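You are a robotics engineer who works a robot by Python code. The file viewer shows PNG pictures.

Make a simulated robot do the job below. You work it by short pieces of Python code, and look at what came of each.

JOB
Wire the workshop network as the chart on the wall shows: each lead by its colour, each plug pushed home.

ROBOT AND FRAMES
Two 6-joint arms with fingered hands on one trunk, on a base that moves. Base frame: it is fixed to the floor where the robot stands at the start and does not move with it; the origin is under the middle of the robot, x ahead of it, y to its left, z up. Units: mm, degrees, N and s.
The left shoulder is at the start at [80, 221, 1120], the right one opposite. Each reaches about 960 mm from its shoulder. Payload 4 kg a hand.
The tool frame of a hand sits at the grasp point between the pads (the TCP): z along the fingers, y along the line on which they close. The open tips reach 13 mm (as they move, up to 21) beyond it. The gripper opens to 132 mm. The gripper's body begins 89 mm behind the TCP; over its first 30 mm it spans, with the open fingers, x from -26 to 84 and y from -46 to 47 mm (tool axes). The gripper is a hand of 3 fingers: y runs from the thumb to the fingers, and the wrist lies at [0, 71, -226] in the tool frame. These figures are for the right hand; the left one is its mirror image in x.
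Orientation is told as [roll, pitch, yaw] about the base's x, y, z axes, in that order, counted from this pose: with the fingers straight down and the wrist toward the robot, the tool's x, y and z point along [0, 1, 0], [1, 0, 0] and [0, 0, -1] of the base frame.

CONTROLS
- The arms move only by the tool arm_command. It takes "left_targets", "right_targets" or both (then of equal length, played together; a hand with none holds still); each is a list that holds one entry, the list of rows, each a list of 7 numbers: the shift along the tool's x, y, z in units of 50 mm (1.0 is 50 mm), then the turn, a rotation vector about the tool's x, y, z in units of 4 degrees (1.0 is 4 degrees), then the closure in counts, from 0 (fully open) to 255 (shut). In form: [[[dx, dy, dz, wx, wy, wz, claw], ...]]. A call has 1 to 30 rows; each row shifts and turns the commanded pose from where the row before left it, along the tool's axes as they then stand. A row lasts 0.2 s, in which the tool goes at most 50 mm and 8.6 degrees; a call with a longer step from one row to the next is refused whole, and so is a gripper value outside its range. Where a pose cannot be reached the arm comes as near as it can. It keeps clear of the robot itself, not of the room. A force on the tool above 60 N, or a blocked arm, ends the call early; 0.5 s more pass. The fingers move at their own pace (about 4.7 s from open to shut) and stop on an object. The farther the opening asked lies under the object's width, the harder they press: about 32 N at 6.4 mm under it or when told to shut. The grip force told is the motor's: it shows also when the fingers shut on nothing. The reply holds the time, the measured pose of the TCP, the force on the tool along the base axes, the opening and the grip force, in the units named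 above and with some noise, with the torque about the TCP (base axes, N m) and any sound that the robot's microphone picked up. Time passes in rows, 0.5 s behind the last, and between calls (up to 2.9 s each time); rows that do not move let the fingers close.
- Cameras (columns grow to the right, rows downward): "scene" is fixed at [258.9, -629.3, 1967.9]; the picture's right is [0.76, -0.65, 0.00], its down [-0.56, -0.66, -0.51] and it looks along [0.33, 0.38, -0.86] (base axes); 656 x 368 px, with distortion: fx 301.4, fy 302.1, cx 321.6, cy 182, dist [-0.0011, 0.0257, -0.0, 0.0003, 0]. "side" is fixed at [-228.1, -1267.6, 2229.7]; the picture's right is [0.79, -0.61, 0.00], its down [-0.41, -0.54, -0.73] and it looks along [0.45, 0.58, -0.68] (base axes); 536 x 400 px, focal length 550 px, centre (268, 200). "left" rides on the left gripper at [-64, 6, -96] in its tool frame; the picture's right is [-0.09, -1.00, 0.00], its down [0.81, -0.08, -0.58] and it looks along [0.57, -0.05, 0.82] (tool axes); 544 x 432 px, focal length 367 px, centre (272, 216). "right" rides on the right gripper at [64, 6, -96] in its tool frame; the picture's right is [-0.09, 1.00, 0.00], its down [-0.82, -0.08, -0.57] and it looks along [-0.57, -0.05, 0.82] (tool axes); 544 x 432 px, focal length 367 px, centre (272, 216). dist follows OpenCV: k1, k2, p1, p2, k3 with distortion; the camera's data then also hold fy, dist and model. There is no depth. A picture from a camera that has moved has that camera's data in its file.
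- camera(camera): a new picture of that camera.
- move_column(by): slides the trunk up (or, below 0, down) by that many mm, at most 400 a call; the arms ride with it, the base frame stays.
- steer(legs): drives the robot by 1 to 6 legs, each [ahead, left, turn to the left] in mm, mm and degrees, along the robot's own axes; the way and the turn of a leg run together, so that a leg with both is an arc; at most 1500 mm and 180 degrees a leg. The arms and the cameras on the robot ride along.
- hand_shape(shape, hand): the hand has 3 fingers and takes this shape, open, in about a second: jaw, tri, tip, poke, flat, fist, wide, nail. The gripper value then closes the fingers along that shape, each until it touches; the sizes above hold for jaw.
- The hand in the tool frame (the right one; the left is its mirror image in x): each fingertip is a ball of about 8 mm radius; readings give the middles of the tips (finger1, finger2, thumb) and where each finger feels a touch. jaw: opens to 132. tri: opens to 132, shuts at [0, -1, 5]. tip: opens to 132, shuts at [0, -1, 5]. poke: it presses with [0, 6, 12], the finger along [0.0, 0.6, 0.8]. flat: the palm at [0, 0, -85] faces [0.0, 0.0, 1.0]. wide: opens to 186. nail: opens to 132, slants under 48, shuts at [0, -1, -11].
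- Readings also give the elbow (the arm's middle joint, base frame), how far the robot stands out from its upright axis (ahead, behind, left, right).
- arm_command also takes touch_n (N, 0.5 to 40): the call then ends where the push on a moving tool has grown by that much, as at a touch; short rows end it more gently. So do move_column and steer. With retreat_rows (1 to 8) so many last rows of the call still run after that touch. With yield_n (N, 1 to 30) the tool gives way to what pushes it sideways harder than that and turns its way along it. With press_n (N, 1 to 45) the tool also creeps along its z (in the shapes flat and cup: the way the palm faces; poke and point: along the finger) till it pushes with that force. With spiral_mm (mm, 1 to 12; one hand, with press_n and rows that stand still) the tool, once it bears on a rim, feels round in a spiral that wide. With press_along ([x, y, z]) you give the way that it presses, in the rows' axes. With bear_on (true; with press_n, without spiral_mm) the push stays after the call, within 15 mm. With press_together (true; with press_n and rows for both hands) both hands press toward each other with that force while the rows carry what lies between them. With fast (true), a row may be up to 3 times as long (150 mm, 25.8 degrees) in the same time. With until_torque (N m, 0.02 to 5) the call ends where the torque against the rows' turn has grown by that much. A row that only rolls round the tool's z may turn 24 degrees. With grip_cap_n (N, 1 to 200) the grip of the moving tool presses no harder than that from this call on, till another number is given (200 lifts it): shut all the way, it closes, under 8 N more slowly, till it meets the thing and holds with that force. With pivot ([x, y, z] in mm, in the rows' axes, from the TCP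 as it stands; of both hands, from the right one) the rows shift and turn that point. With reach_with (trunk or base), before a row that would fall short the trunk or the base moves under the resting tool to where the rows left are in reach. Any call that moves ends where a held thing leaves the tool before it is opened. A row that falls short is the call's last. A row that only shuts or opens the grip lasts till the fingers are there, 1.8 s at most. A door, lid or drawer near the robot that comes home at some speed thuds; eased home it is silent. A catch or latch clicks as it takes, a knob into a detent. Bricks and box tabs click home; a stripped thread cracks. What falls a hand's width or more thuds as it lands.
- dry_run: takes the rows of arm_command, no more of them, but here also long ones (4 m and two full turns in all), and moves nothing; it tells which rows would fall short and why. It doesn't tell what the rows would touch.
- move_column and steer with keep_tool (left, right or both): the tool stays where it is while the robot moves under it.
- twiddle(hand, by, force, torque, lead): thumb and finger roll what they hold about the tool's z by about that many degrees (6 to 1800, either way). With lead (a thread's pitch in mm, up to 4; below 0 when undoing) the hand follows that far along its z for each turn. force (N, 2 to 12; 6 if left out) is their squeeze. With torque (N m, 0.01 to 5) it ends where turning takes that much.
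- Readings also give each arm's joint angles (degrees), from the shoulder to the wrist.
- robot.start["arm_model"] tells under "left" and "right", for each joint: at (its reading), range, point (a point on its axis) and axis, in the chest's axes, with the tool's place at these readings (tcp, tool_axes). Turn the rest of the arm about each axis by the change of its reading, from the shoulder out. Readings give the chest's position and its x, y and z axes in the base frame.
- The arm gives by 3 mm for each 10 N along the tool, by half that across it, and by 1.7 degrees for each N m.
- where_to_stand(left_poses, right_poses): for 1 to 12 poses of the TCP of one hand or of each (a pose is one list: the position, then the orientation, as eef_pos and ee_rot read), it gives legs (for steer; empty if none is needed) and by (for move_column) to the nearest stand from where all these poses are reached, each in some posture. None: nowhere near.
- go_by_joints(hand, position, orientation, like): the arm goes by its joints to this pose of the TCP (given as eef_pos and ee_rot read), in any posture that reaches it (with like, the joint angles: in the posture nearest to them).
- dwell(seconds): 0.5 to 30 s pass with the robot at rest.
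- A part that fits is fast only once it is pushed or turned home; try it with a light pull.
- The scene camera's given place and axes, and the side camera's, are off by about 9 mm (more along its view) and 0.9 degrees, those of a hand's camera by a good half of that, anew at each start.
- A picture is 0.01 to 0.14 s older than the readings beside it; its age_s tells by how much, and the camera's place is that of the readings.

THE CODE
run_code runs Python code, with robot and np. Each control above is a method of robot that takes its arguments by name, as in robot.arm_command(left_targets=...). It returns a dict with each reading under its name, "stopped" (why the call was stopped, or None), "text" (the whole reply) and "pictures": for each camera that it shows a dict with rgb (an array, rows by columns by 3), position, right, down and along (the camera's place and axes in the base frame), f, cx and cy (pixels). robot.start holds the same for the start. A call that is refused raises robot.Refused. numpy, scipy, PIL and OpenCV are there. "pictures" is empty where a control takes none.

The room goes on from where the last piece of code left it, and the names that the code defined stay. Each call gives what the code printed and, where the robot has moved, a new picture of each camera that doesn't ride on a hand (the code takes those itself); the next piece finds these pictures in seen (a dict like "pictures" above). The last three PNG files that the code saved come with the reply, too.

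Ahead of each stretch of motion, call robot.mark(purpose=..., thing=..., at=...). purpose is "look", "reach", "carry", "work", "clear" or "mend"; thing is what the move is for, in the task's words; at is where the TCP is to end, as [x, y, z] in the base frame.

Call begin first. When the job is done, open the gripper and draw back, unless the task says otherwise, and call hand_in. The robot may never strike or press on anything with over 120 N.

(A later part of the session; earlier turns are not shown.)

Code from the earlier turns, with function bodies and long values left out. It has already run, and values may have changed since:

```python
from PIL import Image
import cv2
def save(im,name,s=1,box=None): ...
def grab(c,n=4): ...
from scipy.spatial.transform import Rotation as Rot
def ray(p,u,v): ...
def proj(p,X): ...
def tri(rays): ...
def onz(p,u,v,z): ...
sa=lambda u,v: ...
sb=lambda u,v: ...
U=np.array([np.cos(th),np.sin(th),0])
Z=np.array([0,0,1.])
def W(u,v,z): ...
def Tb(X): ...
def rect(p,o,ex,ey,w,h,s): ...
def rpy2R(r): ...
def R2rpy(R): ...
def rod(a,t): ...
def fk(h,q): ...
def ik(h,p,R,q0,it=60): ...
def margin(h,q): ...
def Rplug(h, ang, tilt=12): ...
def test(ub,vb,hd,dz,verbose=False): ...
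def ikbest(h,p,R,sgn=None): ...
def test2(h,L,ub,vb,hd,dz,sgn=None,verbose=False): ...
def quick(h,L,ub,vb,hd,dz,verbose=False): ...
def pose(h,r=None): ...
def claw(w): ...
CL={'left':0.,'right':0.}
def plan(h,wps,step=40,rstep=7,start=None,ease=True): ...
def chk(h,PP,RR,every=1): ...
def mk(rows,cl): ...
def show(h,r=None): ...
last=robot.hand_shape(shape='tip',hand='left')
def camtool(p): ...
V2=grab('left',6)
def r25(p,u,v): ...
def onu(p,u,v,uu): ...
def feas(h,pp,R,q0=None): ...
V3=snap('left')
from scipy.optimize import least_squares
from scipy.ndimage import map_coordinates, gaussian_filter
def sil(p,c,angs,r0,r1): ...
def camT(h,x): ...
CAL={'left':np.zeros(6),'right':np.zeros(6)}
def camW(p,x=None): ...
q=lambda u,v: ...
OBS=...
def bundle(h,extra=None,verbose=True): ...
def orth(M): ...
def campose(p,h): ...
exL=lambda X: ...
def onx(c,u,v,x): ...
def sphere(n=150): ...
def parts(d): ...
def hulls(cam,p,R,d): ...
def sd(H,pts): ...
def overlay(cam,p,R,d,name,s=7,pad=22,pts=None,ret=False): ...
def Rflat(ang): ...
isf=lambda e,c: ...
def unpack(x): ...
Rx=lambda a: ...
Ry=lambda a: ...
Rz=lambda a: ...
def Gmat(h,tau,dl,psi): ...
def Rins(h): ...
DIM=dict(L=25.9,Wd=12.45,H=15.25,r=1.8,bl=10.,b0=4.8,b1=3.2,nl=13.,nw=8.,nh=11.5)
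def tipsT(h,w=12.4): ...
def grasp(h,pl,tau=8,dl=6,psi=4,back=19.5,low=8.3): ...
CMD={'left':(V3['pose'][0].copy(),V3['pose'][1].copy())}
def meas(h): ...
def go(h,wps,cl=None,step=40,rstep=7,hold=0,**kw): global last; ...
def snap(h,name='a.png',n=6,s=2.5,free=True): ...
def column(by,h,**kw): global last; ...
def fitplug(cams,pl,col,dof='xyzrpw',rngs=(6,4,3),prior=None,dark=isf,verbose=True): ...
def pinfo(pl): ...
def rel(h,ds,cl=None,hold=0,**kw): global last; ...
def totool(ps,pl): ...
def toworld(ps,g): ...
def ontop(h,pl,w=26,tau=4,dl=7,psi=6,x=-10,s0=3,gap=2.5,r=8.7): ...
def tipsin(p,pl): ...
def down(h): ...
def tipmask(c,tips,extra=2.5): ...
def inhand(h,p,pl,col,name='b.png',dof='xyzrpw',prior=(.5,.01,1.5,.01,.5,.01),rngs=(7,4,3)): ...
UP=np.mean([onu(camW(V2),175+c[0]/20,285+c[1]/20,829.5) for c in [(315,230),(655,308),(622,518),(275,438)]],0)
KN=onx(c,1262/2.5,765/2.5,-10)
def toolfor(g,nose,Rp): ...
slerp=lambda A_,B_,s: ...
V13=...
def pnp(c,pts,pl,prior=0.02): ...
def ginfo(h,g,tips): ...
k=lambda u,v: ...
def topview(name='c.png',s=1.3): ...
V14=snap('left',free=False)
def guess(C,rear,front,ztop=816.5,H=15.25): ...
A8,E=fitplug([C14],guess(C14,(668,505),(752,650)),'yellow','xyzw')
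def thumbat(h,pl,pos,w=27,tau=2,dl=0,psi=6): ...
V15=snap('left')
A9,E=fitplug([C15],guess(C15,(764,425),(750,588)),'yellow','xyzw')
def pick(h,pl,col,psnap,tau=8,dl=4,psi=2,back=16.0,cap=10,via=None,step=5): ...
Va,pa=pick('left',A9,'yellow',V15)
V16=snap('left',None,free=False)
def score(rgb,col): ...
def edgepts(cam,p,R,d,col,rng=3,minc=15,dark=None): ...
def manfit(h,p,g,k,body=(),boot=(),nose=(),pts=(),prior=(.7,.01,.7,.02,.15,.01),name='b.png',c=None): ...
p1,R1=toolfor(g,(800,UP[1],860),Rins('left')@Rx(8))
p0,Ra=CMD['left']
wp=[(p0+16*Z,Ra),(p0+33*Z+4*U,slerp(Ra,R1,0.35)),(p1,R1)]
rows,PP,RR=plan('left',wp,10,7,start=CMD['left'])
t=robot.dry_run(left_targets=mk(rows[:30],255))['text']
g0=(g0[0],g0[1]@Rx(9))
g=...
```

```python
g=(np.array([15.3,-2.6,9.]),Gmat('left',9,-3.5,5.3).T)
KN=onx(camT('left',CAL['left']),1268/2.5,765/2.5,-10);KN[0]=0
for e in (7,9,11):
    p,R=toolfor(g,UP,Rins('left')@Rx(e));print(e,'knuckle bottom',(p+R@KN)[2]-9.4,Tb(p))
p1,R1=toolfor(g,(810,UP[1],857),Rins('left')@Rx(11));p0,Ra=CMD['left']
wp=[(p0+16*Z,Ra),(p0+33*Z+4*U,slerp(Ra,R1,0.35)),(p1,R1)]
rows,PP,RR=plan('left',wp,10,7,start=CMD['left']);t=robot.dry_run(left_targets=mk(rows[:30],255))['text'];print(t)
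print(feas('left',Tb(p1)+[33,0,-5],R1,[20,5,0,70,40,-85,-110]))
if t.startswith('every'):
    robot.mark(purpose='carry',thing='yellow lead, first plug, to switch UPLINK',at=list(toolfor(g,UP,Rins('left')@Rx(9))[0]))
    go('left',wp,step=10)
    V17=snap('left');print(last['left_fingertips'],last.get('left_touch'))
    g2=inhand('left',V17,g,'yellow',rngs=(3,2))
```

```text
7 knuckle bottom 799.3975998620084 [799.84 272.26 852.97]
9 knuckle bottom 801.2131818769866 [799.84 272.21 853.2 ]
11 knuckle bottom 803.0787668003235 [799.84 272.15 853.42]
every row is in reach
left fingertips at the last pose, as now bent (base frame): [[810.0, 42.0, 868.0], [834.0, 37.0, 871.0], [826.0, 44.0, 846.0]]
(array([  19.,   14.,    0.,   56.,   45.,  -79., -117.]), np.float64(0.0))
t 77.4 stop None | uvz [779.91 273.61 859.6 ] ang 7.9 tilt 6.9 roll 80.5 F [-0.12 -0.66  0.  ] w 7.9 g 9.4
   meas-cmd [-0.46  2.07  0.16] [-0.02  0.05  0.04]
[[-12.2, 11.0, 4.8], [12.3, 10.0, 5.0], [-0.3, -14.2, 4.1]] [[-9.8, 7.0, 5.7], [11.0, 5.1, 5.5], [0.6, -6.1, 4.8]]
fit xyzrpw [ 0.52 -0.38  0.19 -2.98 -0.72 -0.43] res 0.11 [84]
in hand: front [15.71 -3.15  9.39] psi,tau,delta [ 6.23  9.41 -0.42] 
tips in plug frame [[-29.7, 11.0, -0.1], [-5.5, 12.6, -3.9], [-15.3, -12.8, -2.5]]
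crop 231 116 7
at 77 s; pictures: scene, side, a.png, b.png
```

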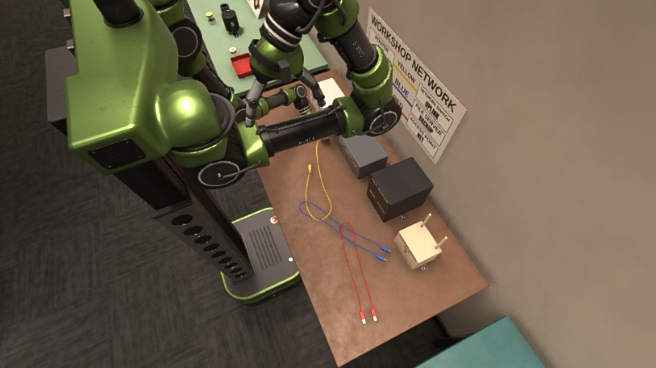

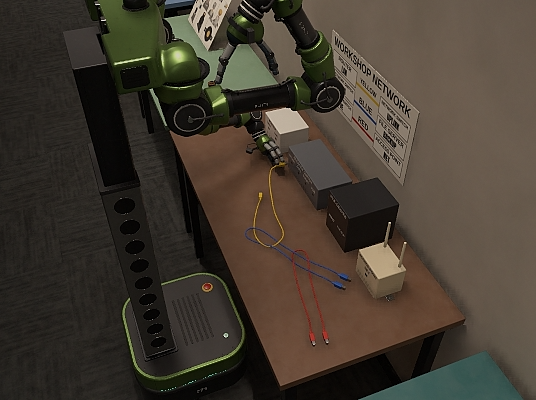

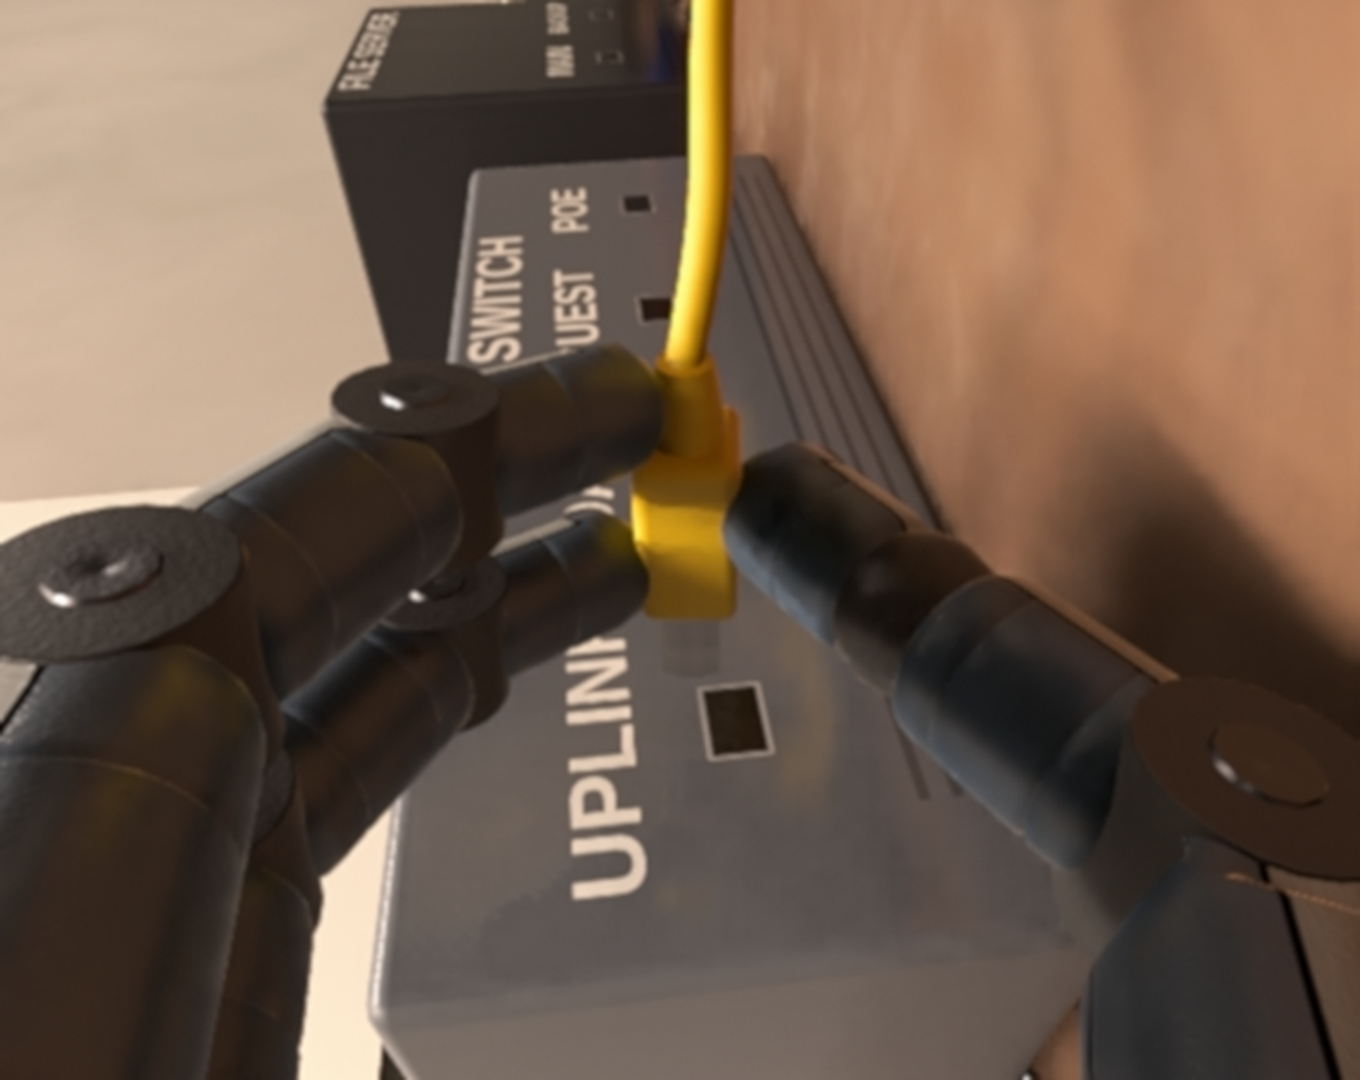

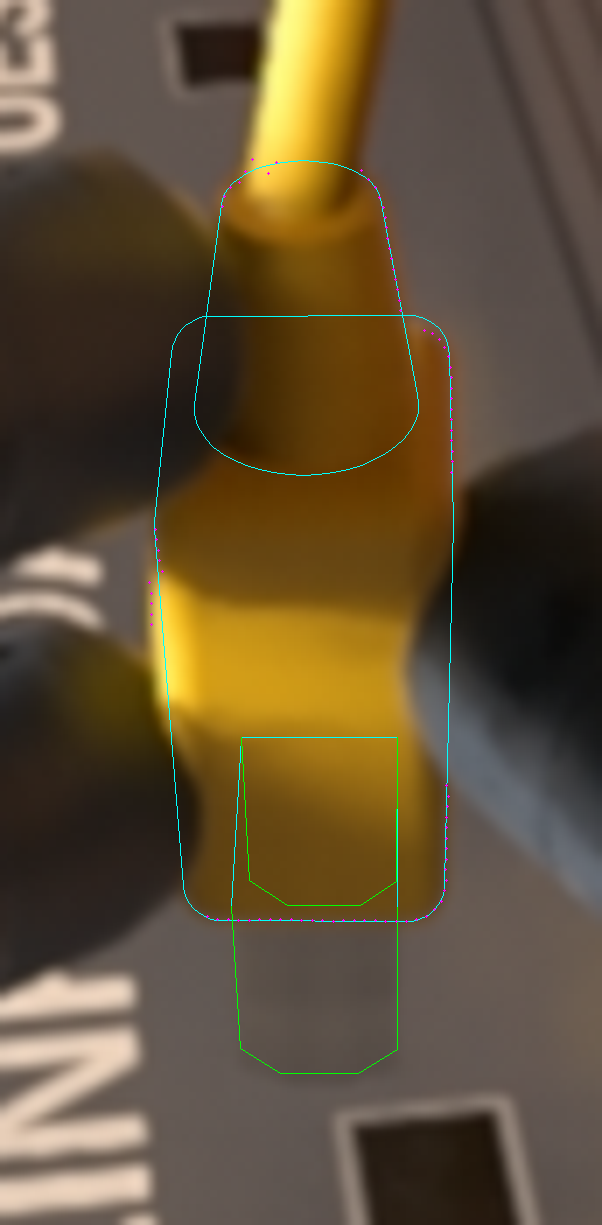

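```python
PW,PH=12.3,8.3
def portpts(c,X,rng=4):
    im=cv2.GaussianBlur(c['rgb'][...,2].astype(np.float32),(0,0),0.5);out=[]
    for ax,sg in ((1,1),(1,-1),(2,1),(2,-1)):
        for t in np.linspace(-.65,.65,7):
            o=np.array([0,sg*PW/2,t*PH/2]) if ax==1 else np.array([0,t*PW/2,sg*PH/2]);d=np.zeros(3);d[ax]=sg
            x,x2=proj(c,[W(*(X+o)),W(*(X+o+d))]);n=(x2-x)/np.linalg.norm(x2-x)
            if x[1]>426 or x[1]<5: continue
            rr=np.arange(-rng,rng,.1);v=map_coordinates(im,[x[1]+rr*n[1]-.5,x[0]+rr*n[0]-.5],order=3);i=np.argmax(np.gradient(v))
            if 0<i<len(rr)-1: out.append((ax,sg,x+rr[i]*n))
    return out
def fitport(c,X,px=None,verbose=True):
    X=np.array(X,float)
    if px is not None: X=onu(c,px[0]/2.5,px[1]/2.5,X[0])
    for rng in (4,2.5):
        pts=portpts(c,X,rng);m={}
        for ax,sg,e in pts: m.setdefault((ax,sg),[]).append(onu(c,*e,X[0])[ax])
        m={k:np.median(v) for k,v in m.items()}
        for ax,sz in ((1,PW),(2,PH)): X[ax]=np.mean([m[k]-k[1]*sz/2 for k in m if k[0]==ax])
    if verbose: print('port',X,'size',[round(m.get((a,1),np.nan)-m.get((a,-1),np.nan),2) for a in (1,2)])
    return X
g=g2
obs=[]
for Vv,px in ((V2,(496,759)),(V13,(761,796)),(V17,(736,721))):
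    c=camW(Vv);X=fitport(c,UP,px);obs.append((Vv,tuple(proj(c,W(*X))[0])))
OBS['left']['UP']=obs
OBS['left']['UPc']=[(V2,(175+695/20,285+272/20)),(V13,(255+900/14,255+1052/14)),(V15,q(580,1014)),(V17,q(775,755))]
OBS['left']['swvent']=[(V2,q(566,692)),(V13,q(934,862)),(V14,q(739,1015)),(V15,q(648,903)),(V17,q(926,798)),(V3,q(283,871))]
OBS['left']['swbot']+=[(V14,q(850,912)),(V15,q(746,828))]
PT=bundle('left',lambda X:exL(X)+[(X['UP'][0]-X['swvent'][0])/.4,(X['UP'][0]-X['UPc'][0])/.3,(X['UP'][2]-X['LAN'][2])/.7])
c=camW(V17);UP=fitport(c,PT['UP'])
print('POE at port height',Tb(onz(c,*q(637,204),UP[2])),'POE on face',onu(c,*q(637,204),UP[0]),'sw bottom right',Tb(onz(c,*q(765,157),801.3)))
c=camW(V14);print([Tb(onz(c,*q(*a),801.3)) for a in ((250,889),(840,912))])
c=camW(V15);print([Tb(onz(c,*q(*a),801.3)) for a in ((385,729),(738,826))])
g=inhand('left',V17,g,'yellow',rngs=(2,),name=None);w=toworld(V17['pose'],g);pinfo(w);print(Tb(w[0]+13*w[1][:,0]))
```

```text
port [829.5  265.79 851.79] size [np.float64(11.95), np.float64(7.84)]
port [829.5  266.86 849.84] size [np.float64(12.4), np.float64(8.53)]
port [829.5  267.46 849.72] size [np.float64(12.4), np.float64(8.59)]
cal [ 3.18 -1.67  4.73 -0.38 -0.42  0.41  8.26] sd [0.37 0.29 0.39 0.11 0.12 0.11 0.13] rms 0.6052994655527548
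LAN [828.61 434.95 850.18] [0.3, 0.5]
rbot [830.6  392.61 801.99] [1.2, 0.8, 0.2]
rtop [828.49 391.87 902.36] [0.2, 0.2]
N [828.38 420.3  867.34] [0.5, 0.7]
swbot [832.31 304.65 800.45] [0.3, 0.9, 0.3, 0.6]
screw [895.9  379.47 802.53] [0.2, 0.2]
vent [828.88 403.25 823.69] [0.1, 1.5, 1.5]
Artf [704.74 145.05 815.02] [0.2, 0.1]
Artn [693.29 148.28 814.42] [0.4, 0.3]
Arbn [693.16 148.14 800.85] [0.0, 0.1]
Afbn [699.16 172.98 801.33] [0.1, 0.1]
Bn [673.16 190.94 813.65] [0.1, 0.1]
UP [830.58 265.78 849.78] [0.3, 1.0, 0.5]
UPc [830.59 273.1  844.38] [0.6, 1.2, 0.4, 0.7]
swvent [830.63 283.27 823.09] [0.2, 1.0, 0.7, 0.6, 1.1, 0.7]
port [830.58 265.99 849.65] size [np.float64(12.4), np.float64(8.63)]
POE at port height [830.9   61.49 849.65] POE on face [830.58  62.25 849.7 ] sw bottom right [831.34  27.54 801.3 ]
[array([831.7 , 188.83, 801.3 ]), array([831.31, 302.66, 801.3 ])]
[array([832.26, 231.69, 801.3 ]), array([830.93, 302.18, 801.3 ])]
fit xyzrpw [ 0.06  0.15  0.33 -0.31 -1.37  0.26] res 0.11 [78]
in hand: front [15.68 -2.94 10.04] psi,tau,delta [ 6.05 10.74  0.04] 
tips in plug frame [[-29.7, 10.9, 0.1], [-5.6, 12.4, -4.3], [-15.5, -13.0, -2.9]]
plug front [797.34 265.85 856.66] ang -2.0 pitch -0.5 roll 82.3
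[810.33 265.4  856.54]
at 77 s; pictures: none, as the robot has not moved
```

```python
g=(np.array([15.7,-3.0,9.9]),Gmat('left',10,-0.5,6.1).T)
def aim(h,Vs,g,nose,Rp):
    p,R=toolfor(g,nose,Rp);dR=R@Vs['pose'][1].T
    return p+CMD[h][0]-Vs['pose'][0],dR@CMD[h][1]
p,R=aim('left',V17,g,UP-[3,0,0],Rins('left')@Rx(7.5));print('knuckle',(p+R@KN)[2]-9.4)
go('left',[(p,R)],step=5)
V18=snap('left');c=camW(V18);UP2=fitport(c,UP)
g2=inhand('left',V18,g,'yellow',rngs=(2,),name=None);w=toworld(V18['pose'],g);pinfo(w);print(Tb(w[0]+13*w[1][:,0]),last.get('left_touch'))
def enh(p,box,name='b.png',s=14):
    im=p['rgb'][box[1]:box[3],box[0]:box[2]];lo,hi=np.percentile(im,1),np.percentile(im,97);save(((im-lo)/(hi-lo)*255).clip(0,255),name,s)
enh(V18,(245,225,315,295))
```

```text
knuckle 800.673047050185
t 78.7 stop None | uvz [796.54 271.54 850.9 ] ang 8.7 tilt 7.4 roll 80.5 F [-0.3 -0.4 -0.1] w 7.9 g 9.8
   meas-cmd [-0.52  0.25 -0.84] [ 0.08 -0.12 -0.38]
port [830.58 266.16 849.79] size [np.float64(11.1), np.float64(8.18)]
fit xyzrpw [ 0.05  0.01  0.07 -0.15 -0.31  0.04] res 0.13 [86]
in hand: front [15.72 -2.98 10.05] psi,tau,delta [ 6.09 10.29 -0.31] 
tips in plug frame [[-29.7, 10.9, -0.3], [-5.6, 12.4, -4.4], [-15.5, -13.0, -2.9]]
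plug front [814.5  264.96 849.19] ang -0.4 pitch 0.2 roll 82.4
[827.5  264.86 849.23] [[-8.8, 5.6, 6.3], [11.1, 5.1, 4.6], [1.3, -7.0, 4.2]]
at 79 s; pictures: scene, side, a.png, b.png
```

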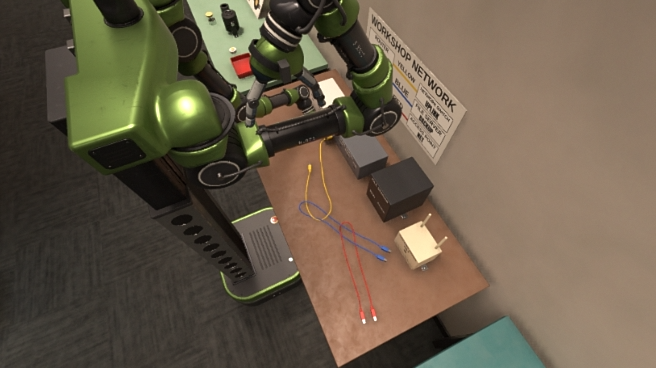

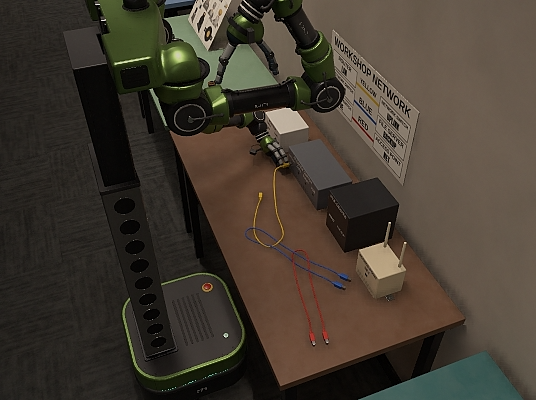

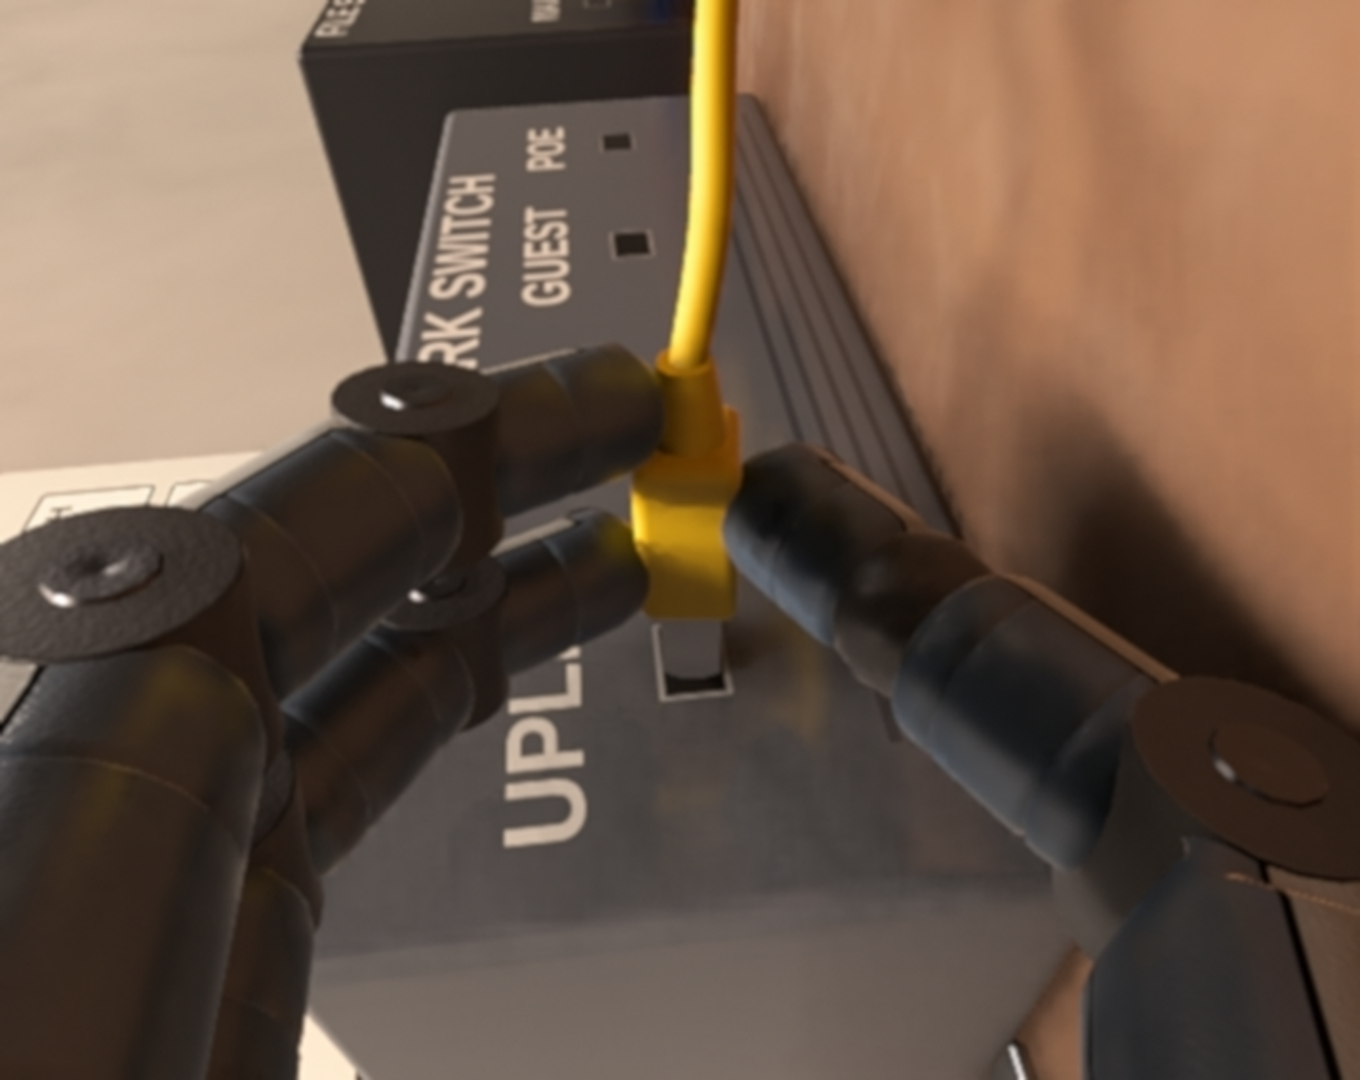

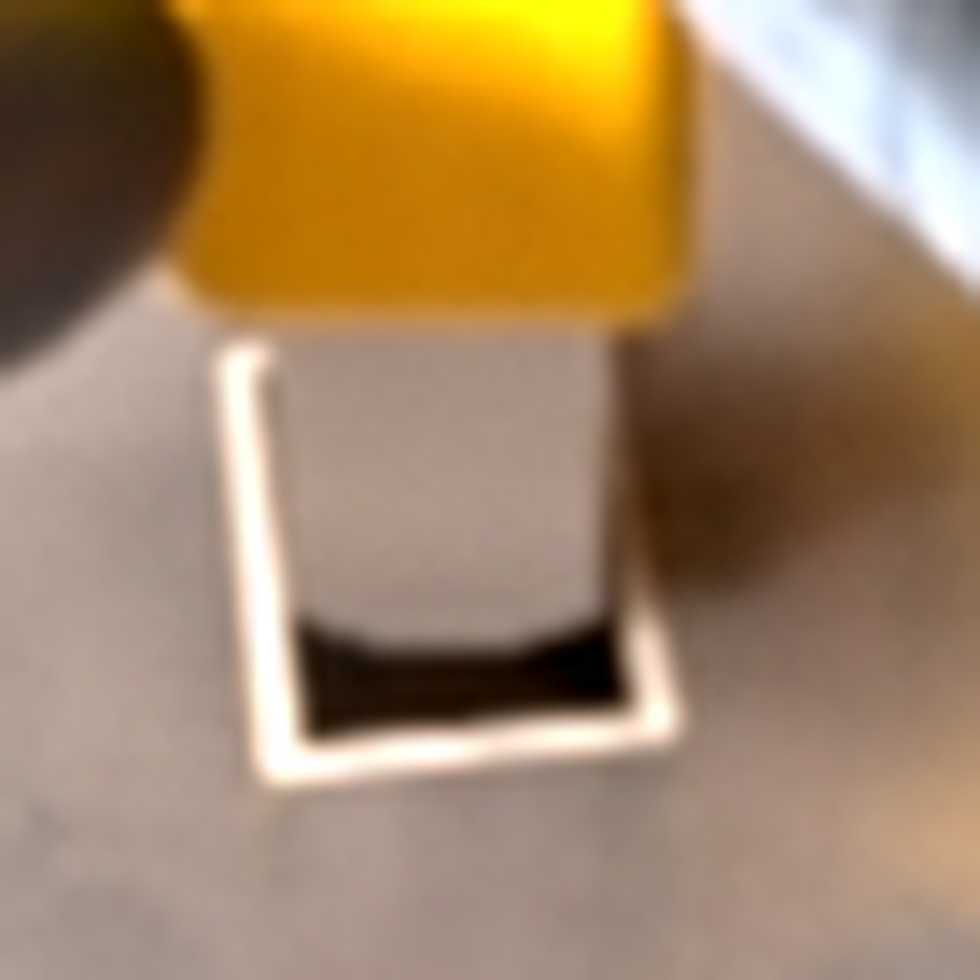

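```python
robot.mark(purpose='work',thing='yellow lead, first plug: push home in switch UPLINK',at=list(CMD['left'][0]+16*U))
def state(h,g,port,col,box=(235,215,325,305),fit=True):
    Vs=snap(h,None,free=False);c=camW(Vs)
    g2=inhand(h,Vs,g,col,rngs=(4,2),name=None) if fit else g
    w=toworld(Vs['pose'],g2);pinfo(w);print('nose-port',Tb(w[0]+13*w[1][:,0])-port,'touch',last.get(h+'_touch'))
    print([l for l in last['text'].split('\n') if not l.startswith(('left','right','time','trunk','robot x','stands','chest'))])
    enh(Vs,box,s=11);return Vs,g2
rel('left',[W(.8,.5,.25)]*2+[0.8*U]*10,touch_n=4)
V19,g2=state('left',g,UP,'yellow')
```

```text
t 81.0 stop stopped in row 9 (left hand): the force on the tool changed by as much as was asked; the commanded pose now lies on the row's line, as far along as the tool got | uvz [798.97 272.87 851.8 ] ang 8.6 tilt 7.4 roll 80.5 F [-1.81 -0.21 -0.2 ] w 7.9 g 9.9
   meas-cmd [-7.22  1.39 -0.64]
fit xyzrpw [ 0.11  0.05  0.25 -0.93 -0.35  0.07] res 0.14 [85]
in hand: front [15.76 -2.95 10.24] psi,tau,delta [ 6.21 10.25  0.47] 
tips in plug frame [[-29.8, 10.8, -0.3], [-5.7, 12.4, -4.4], [-15.6, -13.0, -3.3]]
plug front [817.24 266.87 849.47] ang -0.8 pitch 0.1 roll 83.3
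nose-port [-0.34  0.69 -0.16] touch [[-9.0, 5.3, 5.4], [11.2, 4.8, 5.1], [1.1, -6.7, 3.6]]
["stopped in row 9 (left hand): the force on the tool changed by as much as was asked; the commanded pose now lies on the row's line, as far along as the tool got"]
at 81 s; pictures: scene, side, b.png
```

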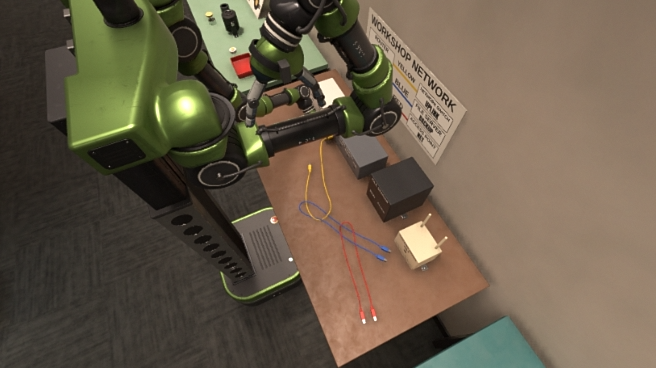

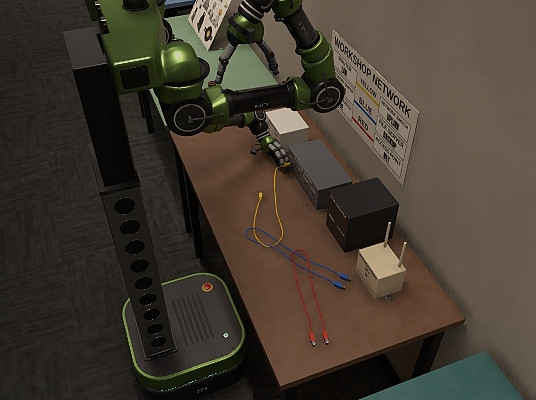

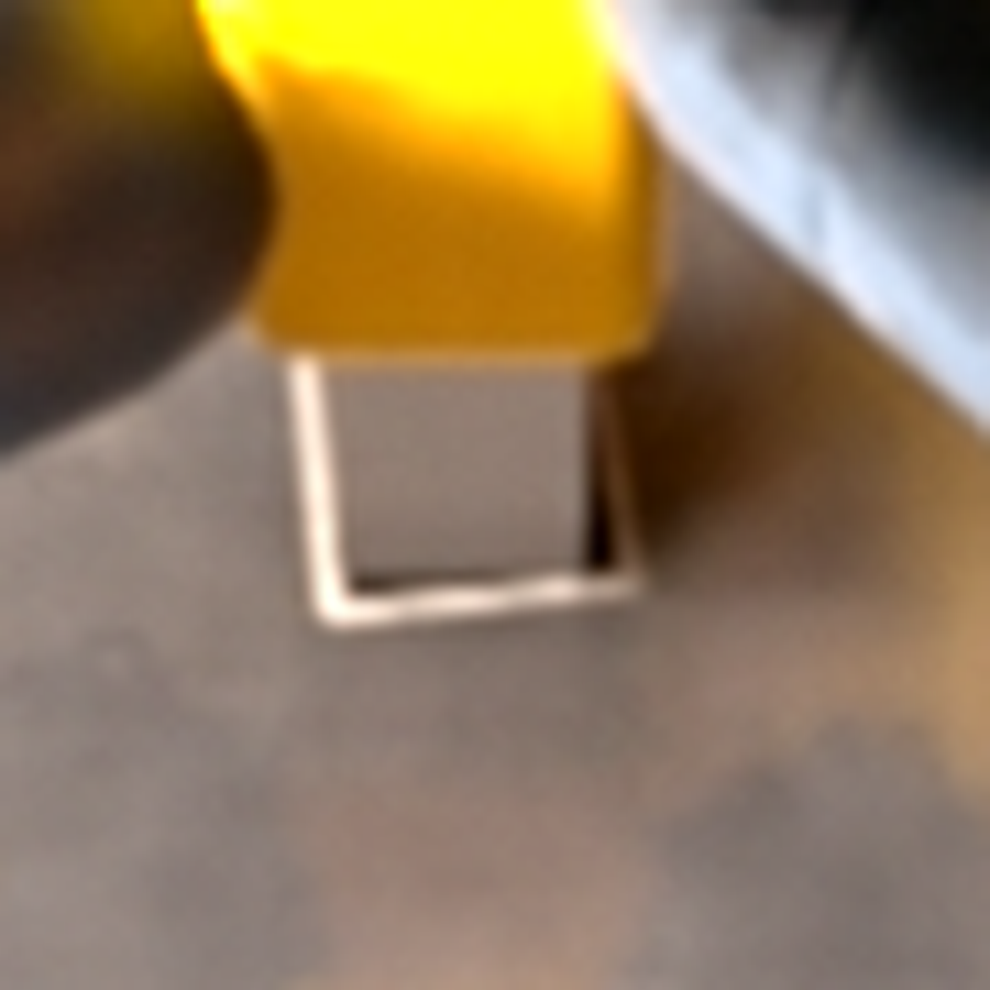

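```python
def along(h,d=None): return [float(x) for x in CMD[h][1].T@(U if d is None else d)]
rel('left',[],hold=2,press_n=10,press_along=along('left'),spiral_mm=2)
V20,g2=state('left',g,UP,'yellow',box=(215,135,335,295))
```

```text
t 98.2 stop None | uvz [798.97 271.41 851.  ] ang 8.1 tilt 7.4 roll 81.0 F [-2.39  1.08  0.7 ] w 8.1 g 9.4
   meas-cmd [-0.28 -1.57 -0.44]
fit xyzrpw [ 0.1   0.89 -0.1   2.58  2.03 -1.43] res 0.11 [74]
in hand: front [15.94 -2.43  9.37] psi,tau,delta [ 7.08  8.28 -3.33] 
tips in plug frame [[-30.0, 9.5, -1.2], [-5.8, 11.5, -4.5], [-15.1, -11.9, -3.1]]
plug front [816.85 265.85 849.8 ] ang 0.9 pitch -0.9 roll 80.7
nose-port [-0.72  0.08 -0.06] touch [[-9.0, 7.6, 5.3], [10.7, 6.3, 5.0], [0.7, -5.9, 4.6]]
['the left tool went since the first touch: [-1.1, -0.6, -0.5]']
at 98 s; pictures: scene, side, b.png
```

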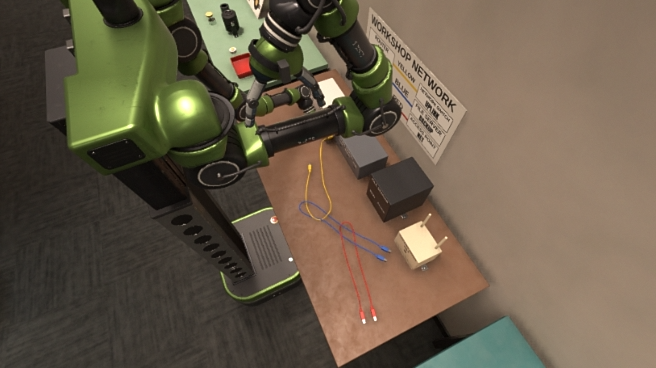

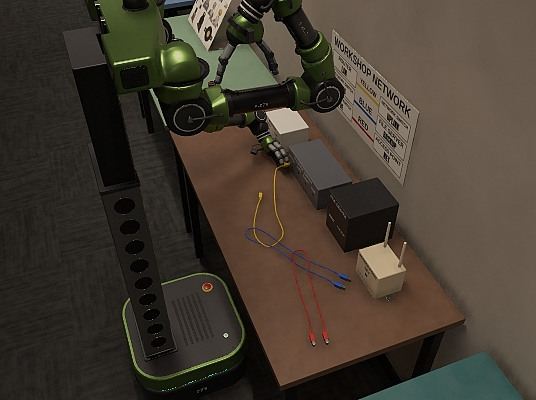

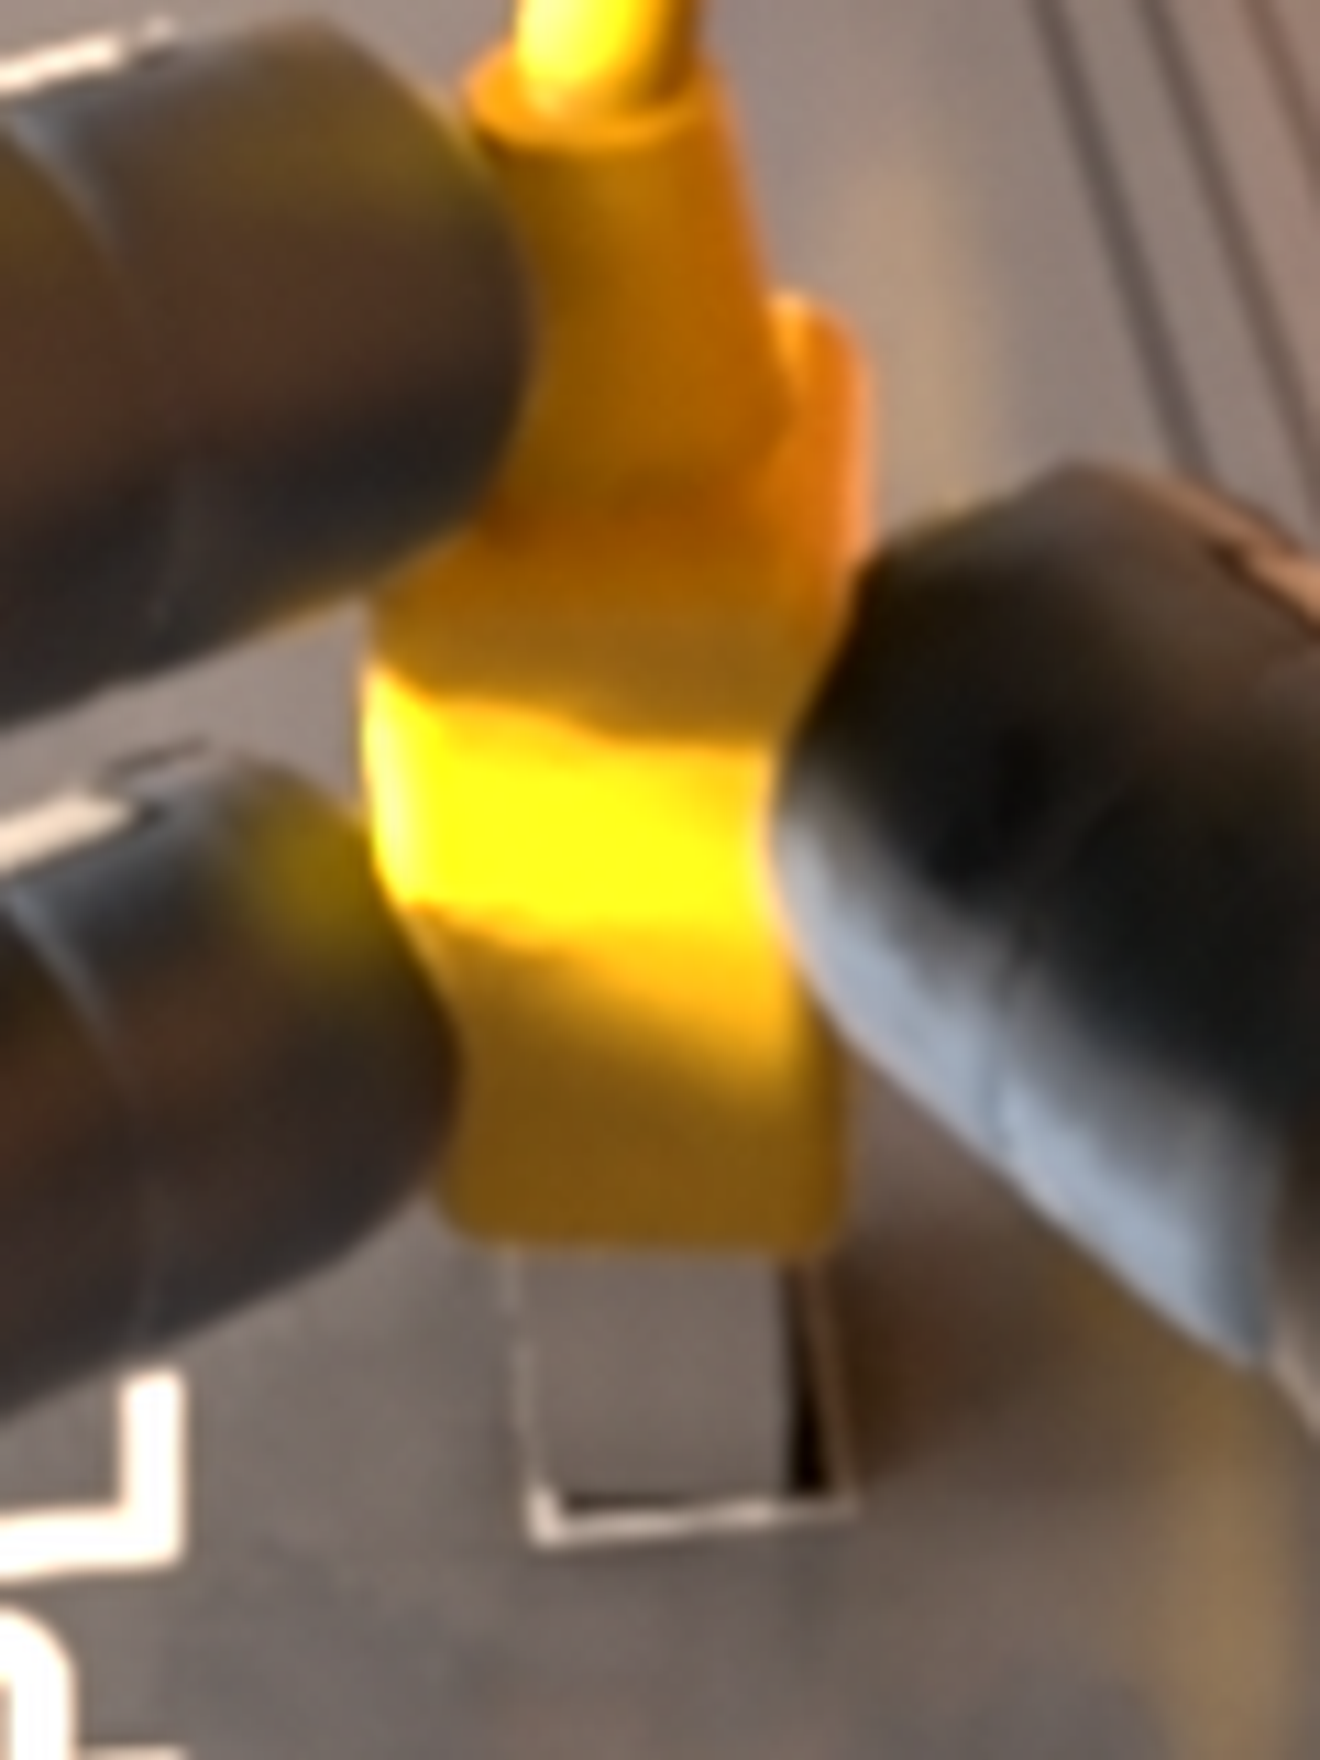

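```python
def twist(h,g,deg,n,axis=None,shift=None,hold=1,**kw):
    global last
    p,R=CMD[h];piv=p+R@(g[0]+11*g[1][:,0]);ax=U if axis is None else axis;rows=[];sh=np.zeros(3) if shift is None else shift
    for i in range(n):
        dR=rod(ax,np.radians(deg/n));p2=piv+dR@(p-piv)+sh/n;R2=dR@R
        rows.append(np.r_[R.T@(p2-p)/50,np.degrees(Rot.from_matrix(R.T@R2).as_rotvec())/4]);p,R=p2,R2
    last=robot.arm_command(**{h+'_targets':mk(np.array(rows+[np.zeros(6)]*hold),CL[h])},**kw);m=meas(h);show(h);print('   meas-cmd',Tb(m[0]-p),'torque',Tb(last[h+'_wrist_torque']))
    CMD[h]=(m[0] if kw else p,R)
g=g2
twist('left',g,-4,4,press_n=6,press_along=along('left'))
V21,g2=state('left',g,UP,'yellow',box=(215,135,335,295));print(last['left_fingertips'])
```

```text
t 100.0 stop None | uvz [799.58 273.25 851.1 ] ang 8.1 tilt 6.7 roll 82.8 F [-7.25  2.38  9.  ] w 7.1 g 10.1
   meas-cmd [1.33 1.2  0.99] torque [0.67 0.13 0.01]
fit xyzrpw [ 1.12  0.09  1.9   0.97 -0.72 -2.31] res 0.27 [95]
in hand: front [16.68 -3.12 11.52] psi,tau,delta [ 9.26  9.13 -4.19] 
tips in plug frame [[-31.8, 9.5, -1.7], [-8.0, 14.4, -6.5], [-15.8, -12.2, -4.7]]
plug front [819.28 265.08 849.89] ang 0.4 pitch -3.6 roll 82.3
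nose-port [ 1.68 -0.83 -0.59] touch [[-9.8, 7.9, 6.5], [10.3, 6.1, 5.0], [1.2, -5.9, 3.8]]
[]
[[-12.5, 11.8, 6.2], [12.2, 12.9, 5.4], [0.1, -12.1, 3.4]]
at 100 s; pictures: scene, side, b.png
```

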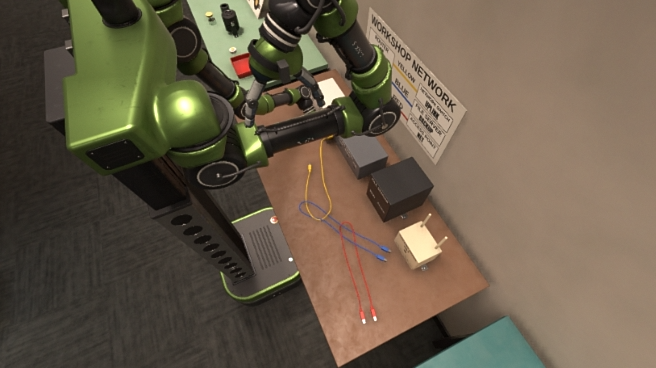

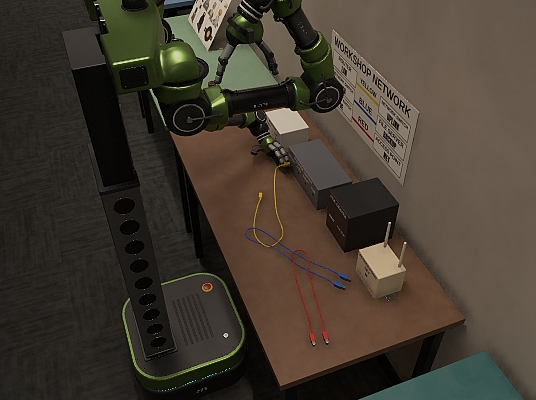

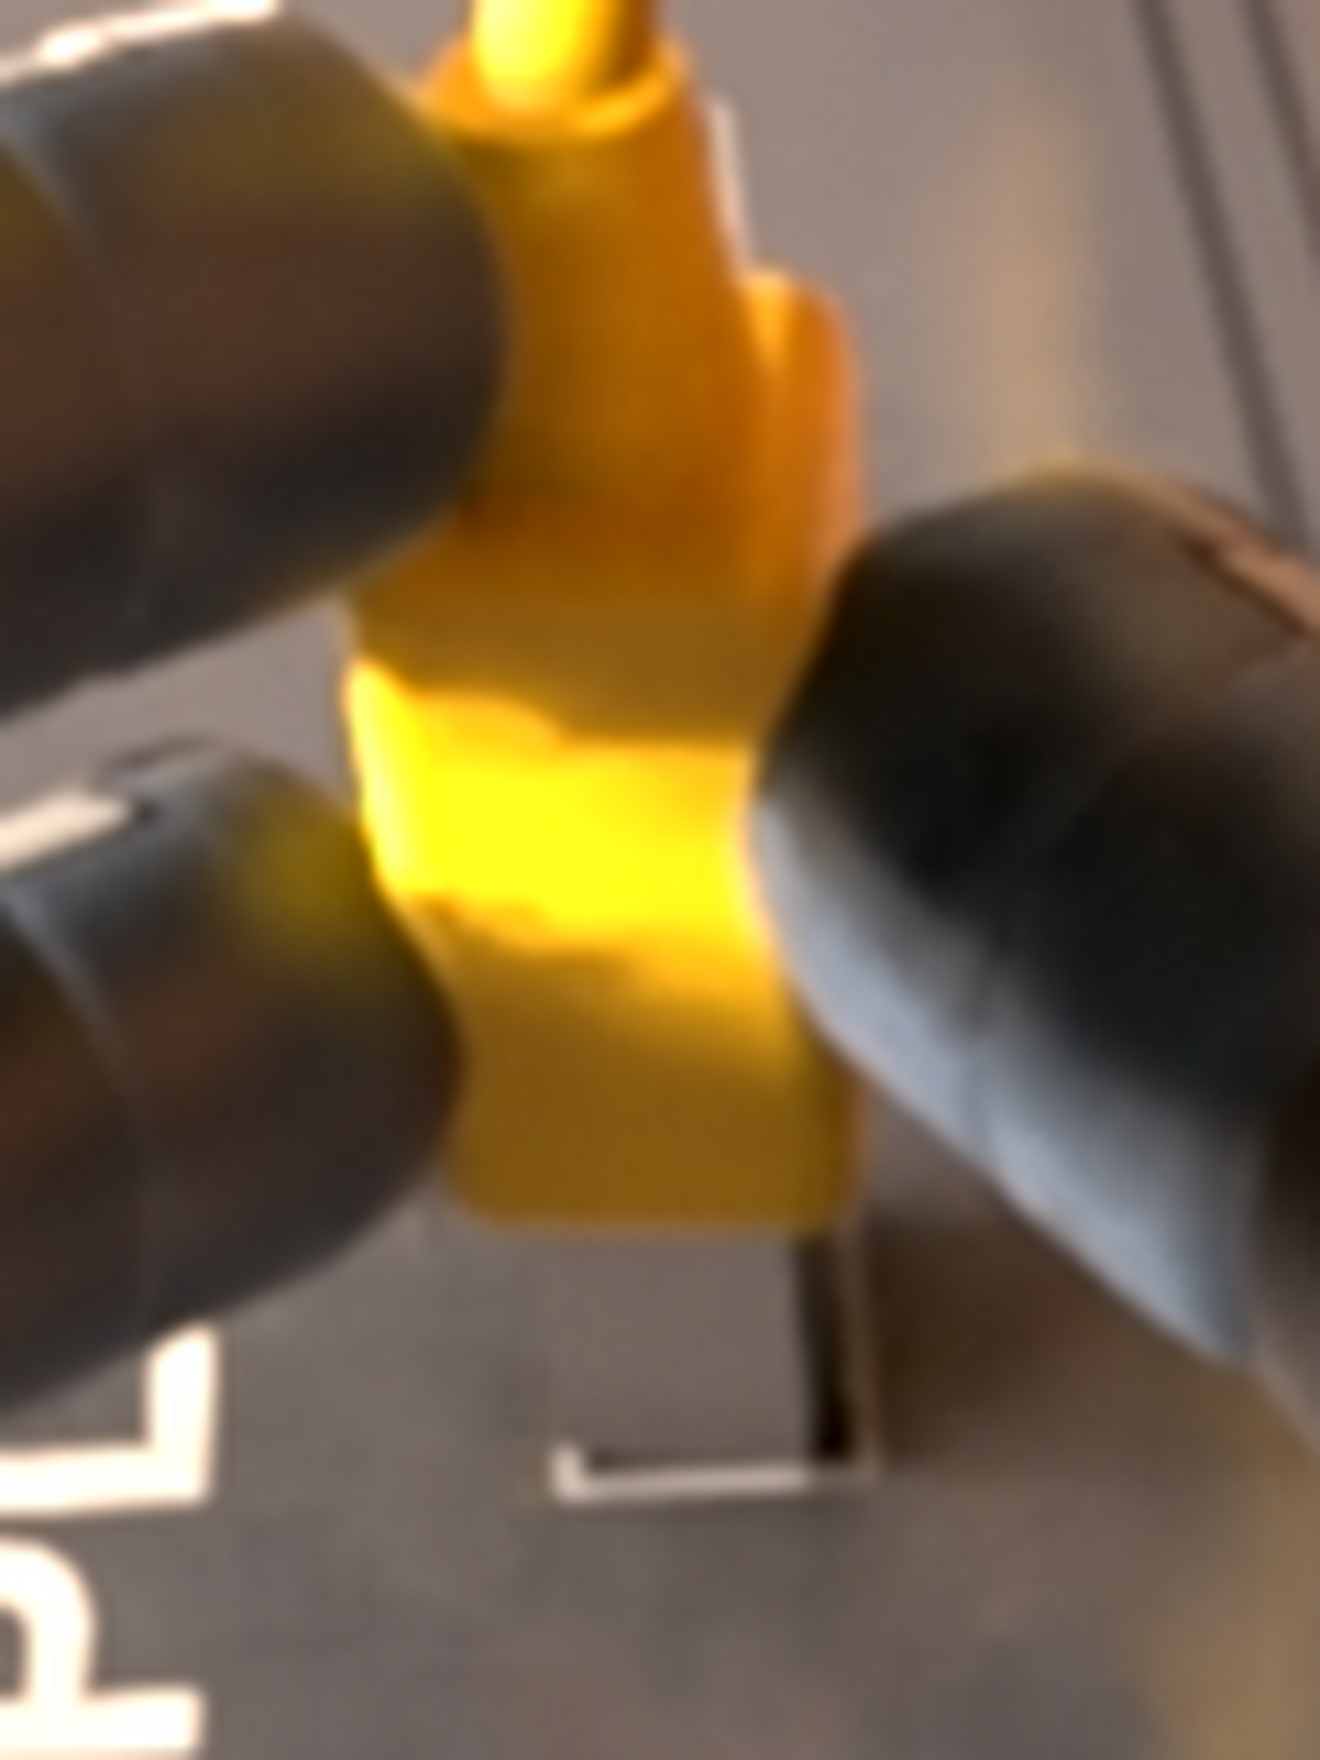

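```python
ims=[]
for Vv in (V18,V19,V20,V21):
    im=Vv['rgb'][240:288,255:300];ims.append(np.array(Image.fromarray((im/150*255).clip(0,255).astype(np.uint8)).resize((45*14,48*14),Image.BICUBIC)))
    print(Vv['rgb'][264:284,277:280,2].mean(1).round(0))
save(np.vstack([np.hstack(ims[:2]),np.hstack(ims[2:])]),'a.png')
for Vv in (V18,V19,V20,V21):
    c=camW(Vv);print('guest',fitport(c,UP-[0,136,0],verbose=False)-UP,'poe',fitport(c,UP-[0,204,0],verbose=False)-UP,'rim px',proj(c,W(*(UP+[0,6.2,0]))),proj(c,W(*(UP+[0,7.4,0]))))
```

```text
[62. 61. 60. 58. 59. 60. 54. 35. 17. 15. 15. 17. 38. 76. 95. 78. 58. 58. 59. 60.]
[54. 53. 48. 44. 69. 92. 76. 52. 49. 51. 53. 54. 55. 55. 56. 56. 55. 55. 56. 56.]
[58. 58. 56. 56. 55. 54. 50. 53. 72. 78. 61. 49. 49. 51. 53. 53. 54. 54. 55. 55.]
[59. 58. 57. 55. 75. 97. 86. 60. 52. 54. 56. 56. 57. 57. 57. 57. 57. 57. 58. 59.]
guest [   0.   -136.1    -0.13] poe [   0.   -204.78   -0.15] rim px [[277.99 277.98]] [[278.37 280.69]]
guest [   0.   -137.17   -0.29] poe [   0.   -206.58   -0.31] rim px [[277.82 268.52]] [[278.21 271.17]]
guest [   0.  -136.9   -0.1] poe [   0.   -205.98   -0.04] rim px [[277.45 273.59]] [[277.78 276.28]]
guest [   0.   -136.09   -0.48] poe [   0.   -205.06   -0.39] rim px [[278.4  268.63]] [[278.59 271.29]]
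at 100 s; pictures: a.png
```

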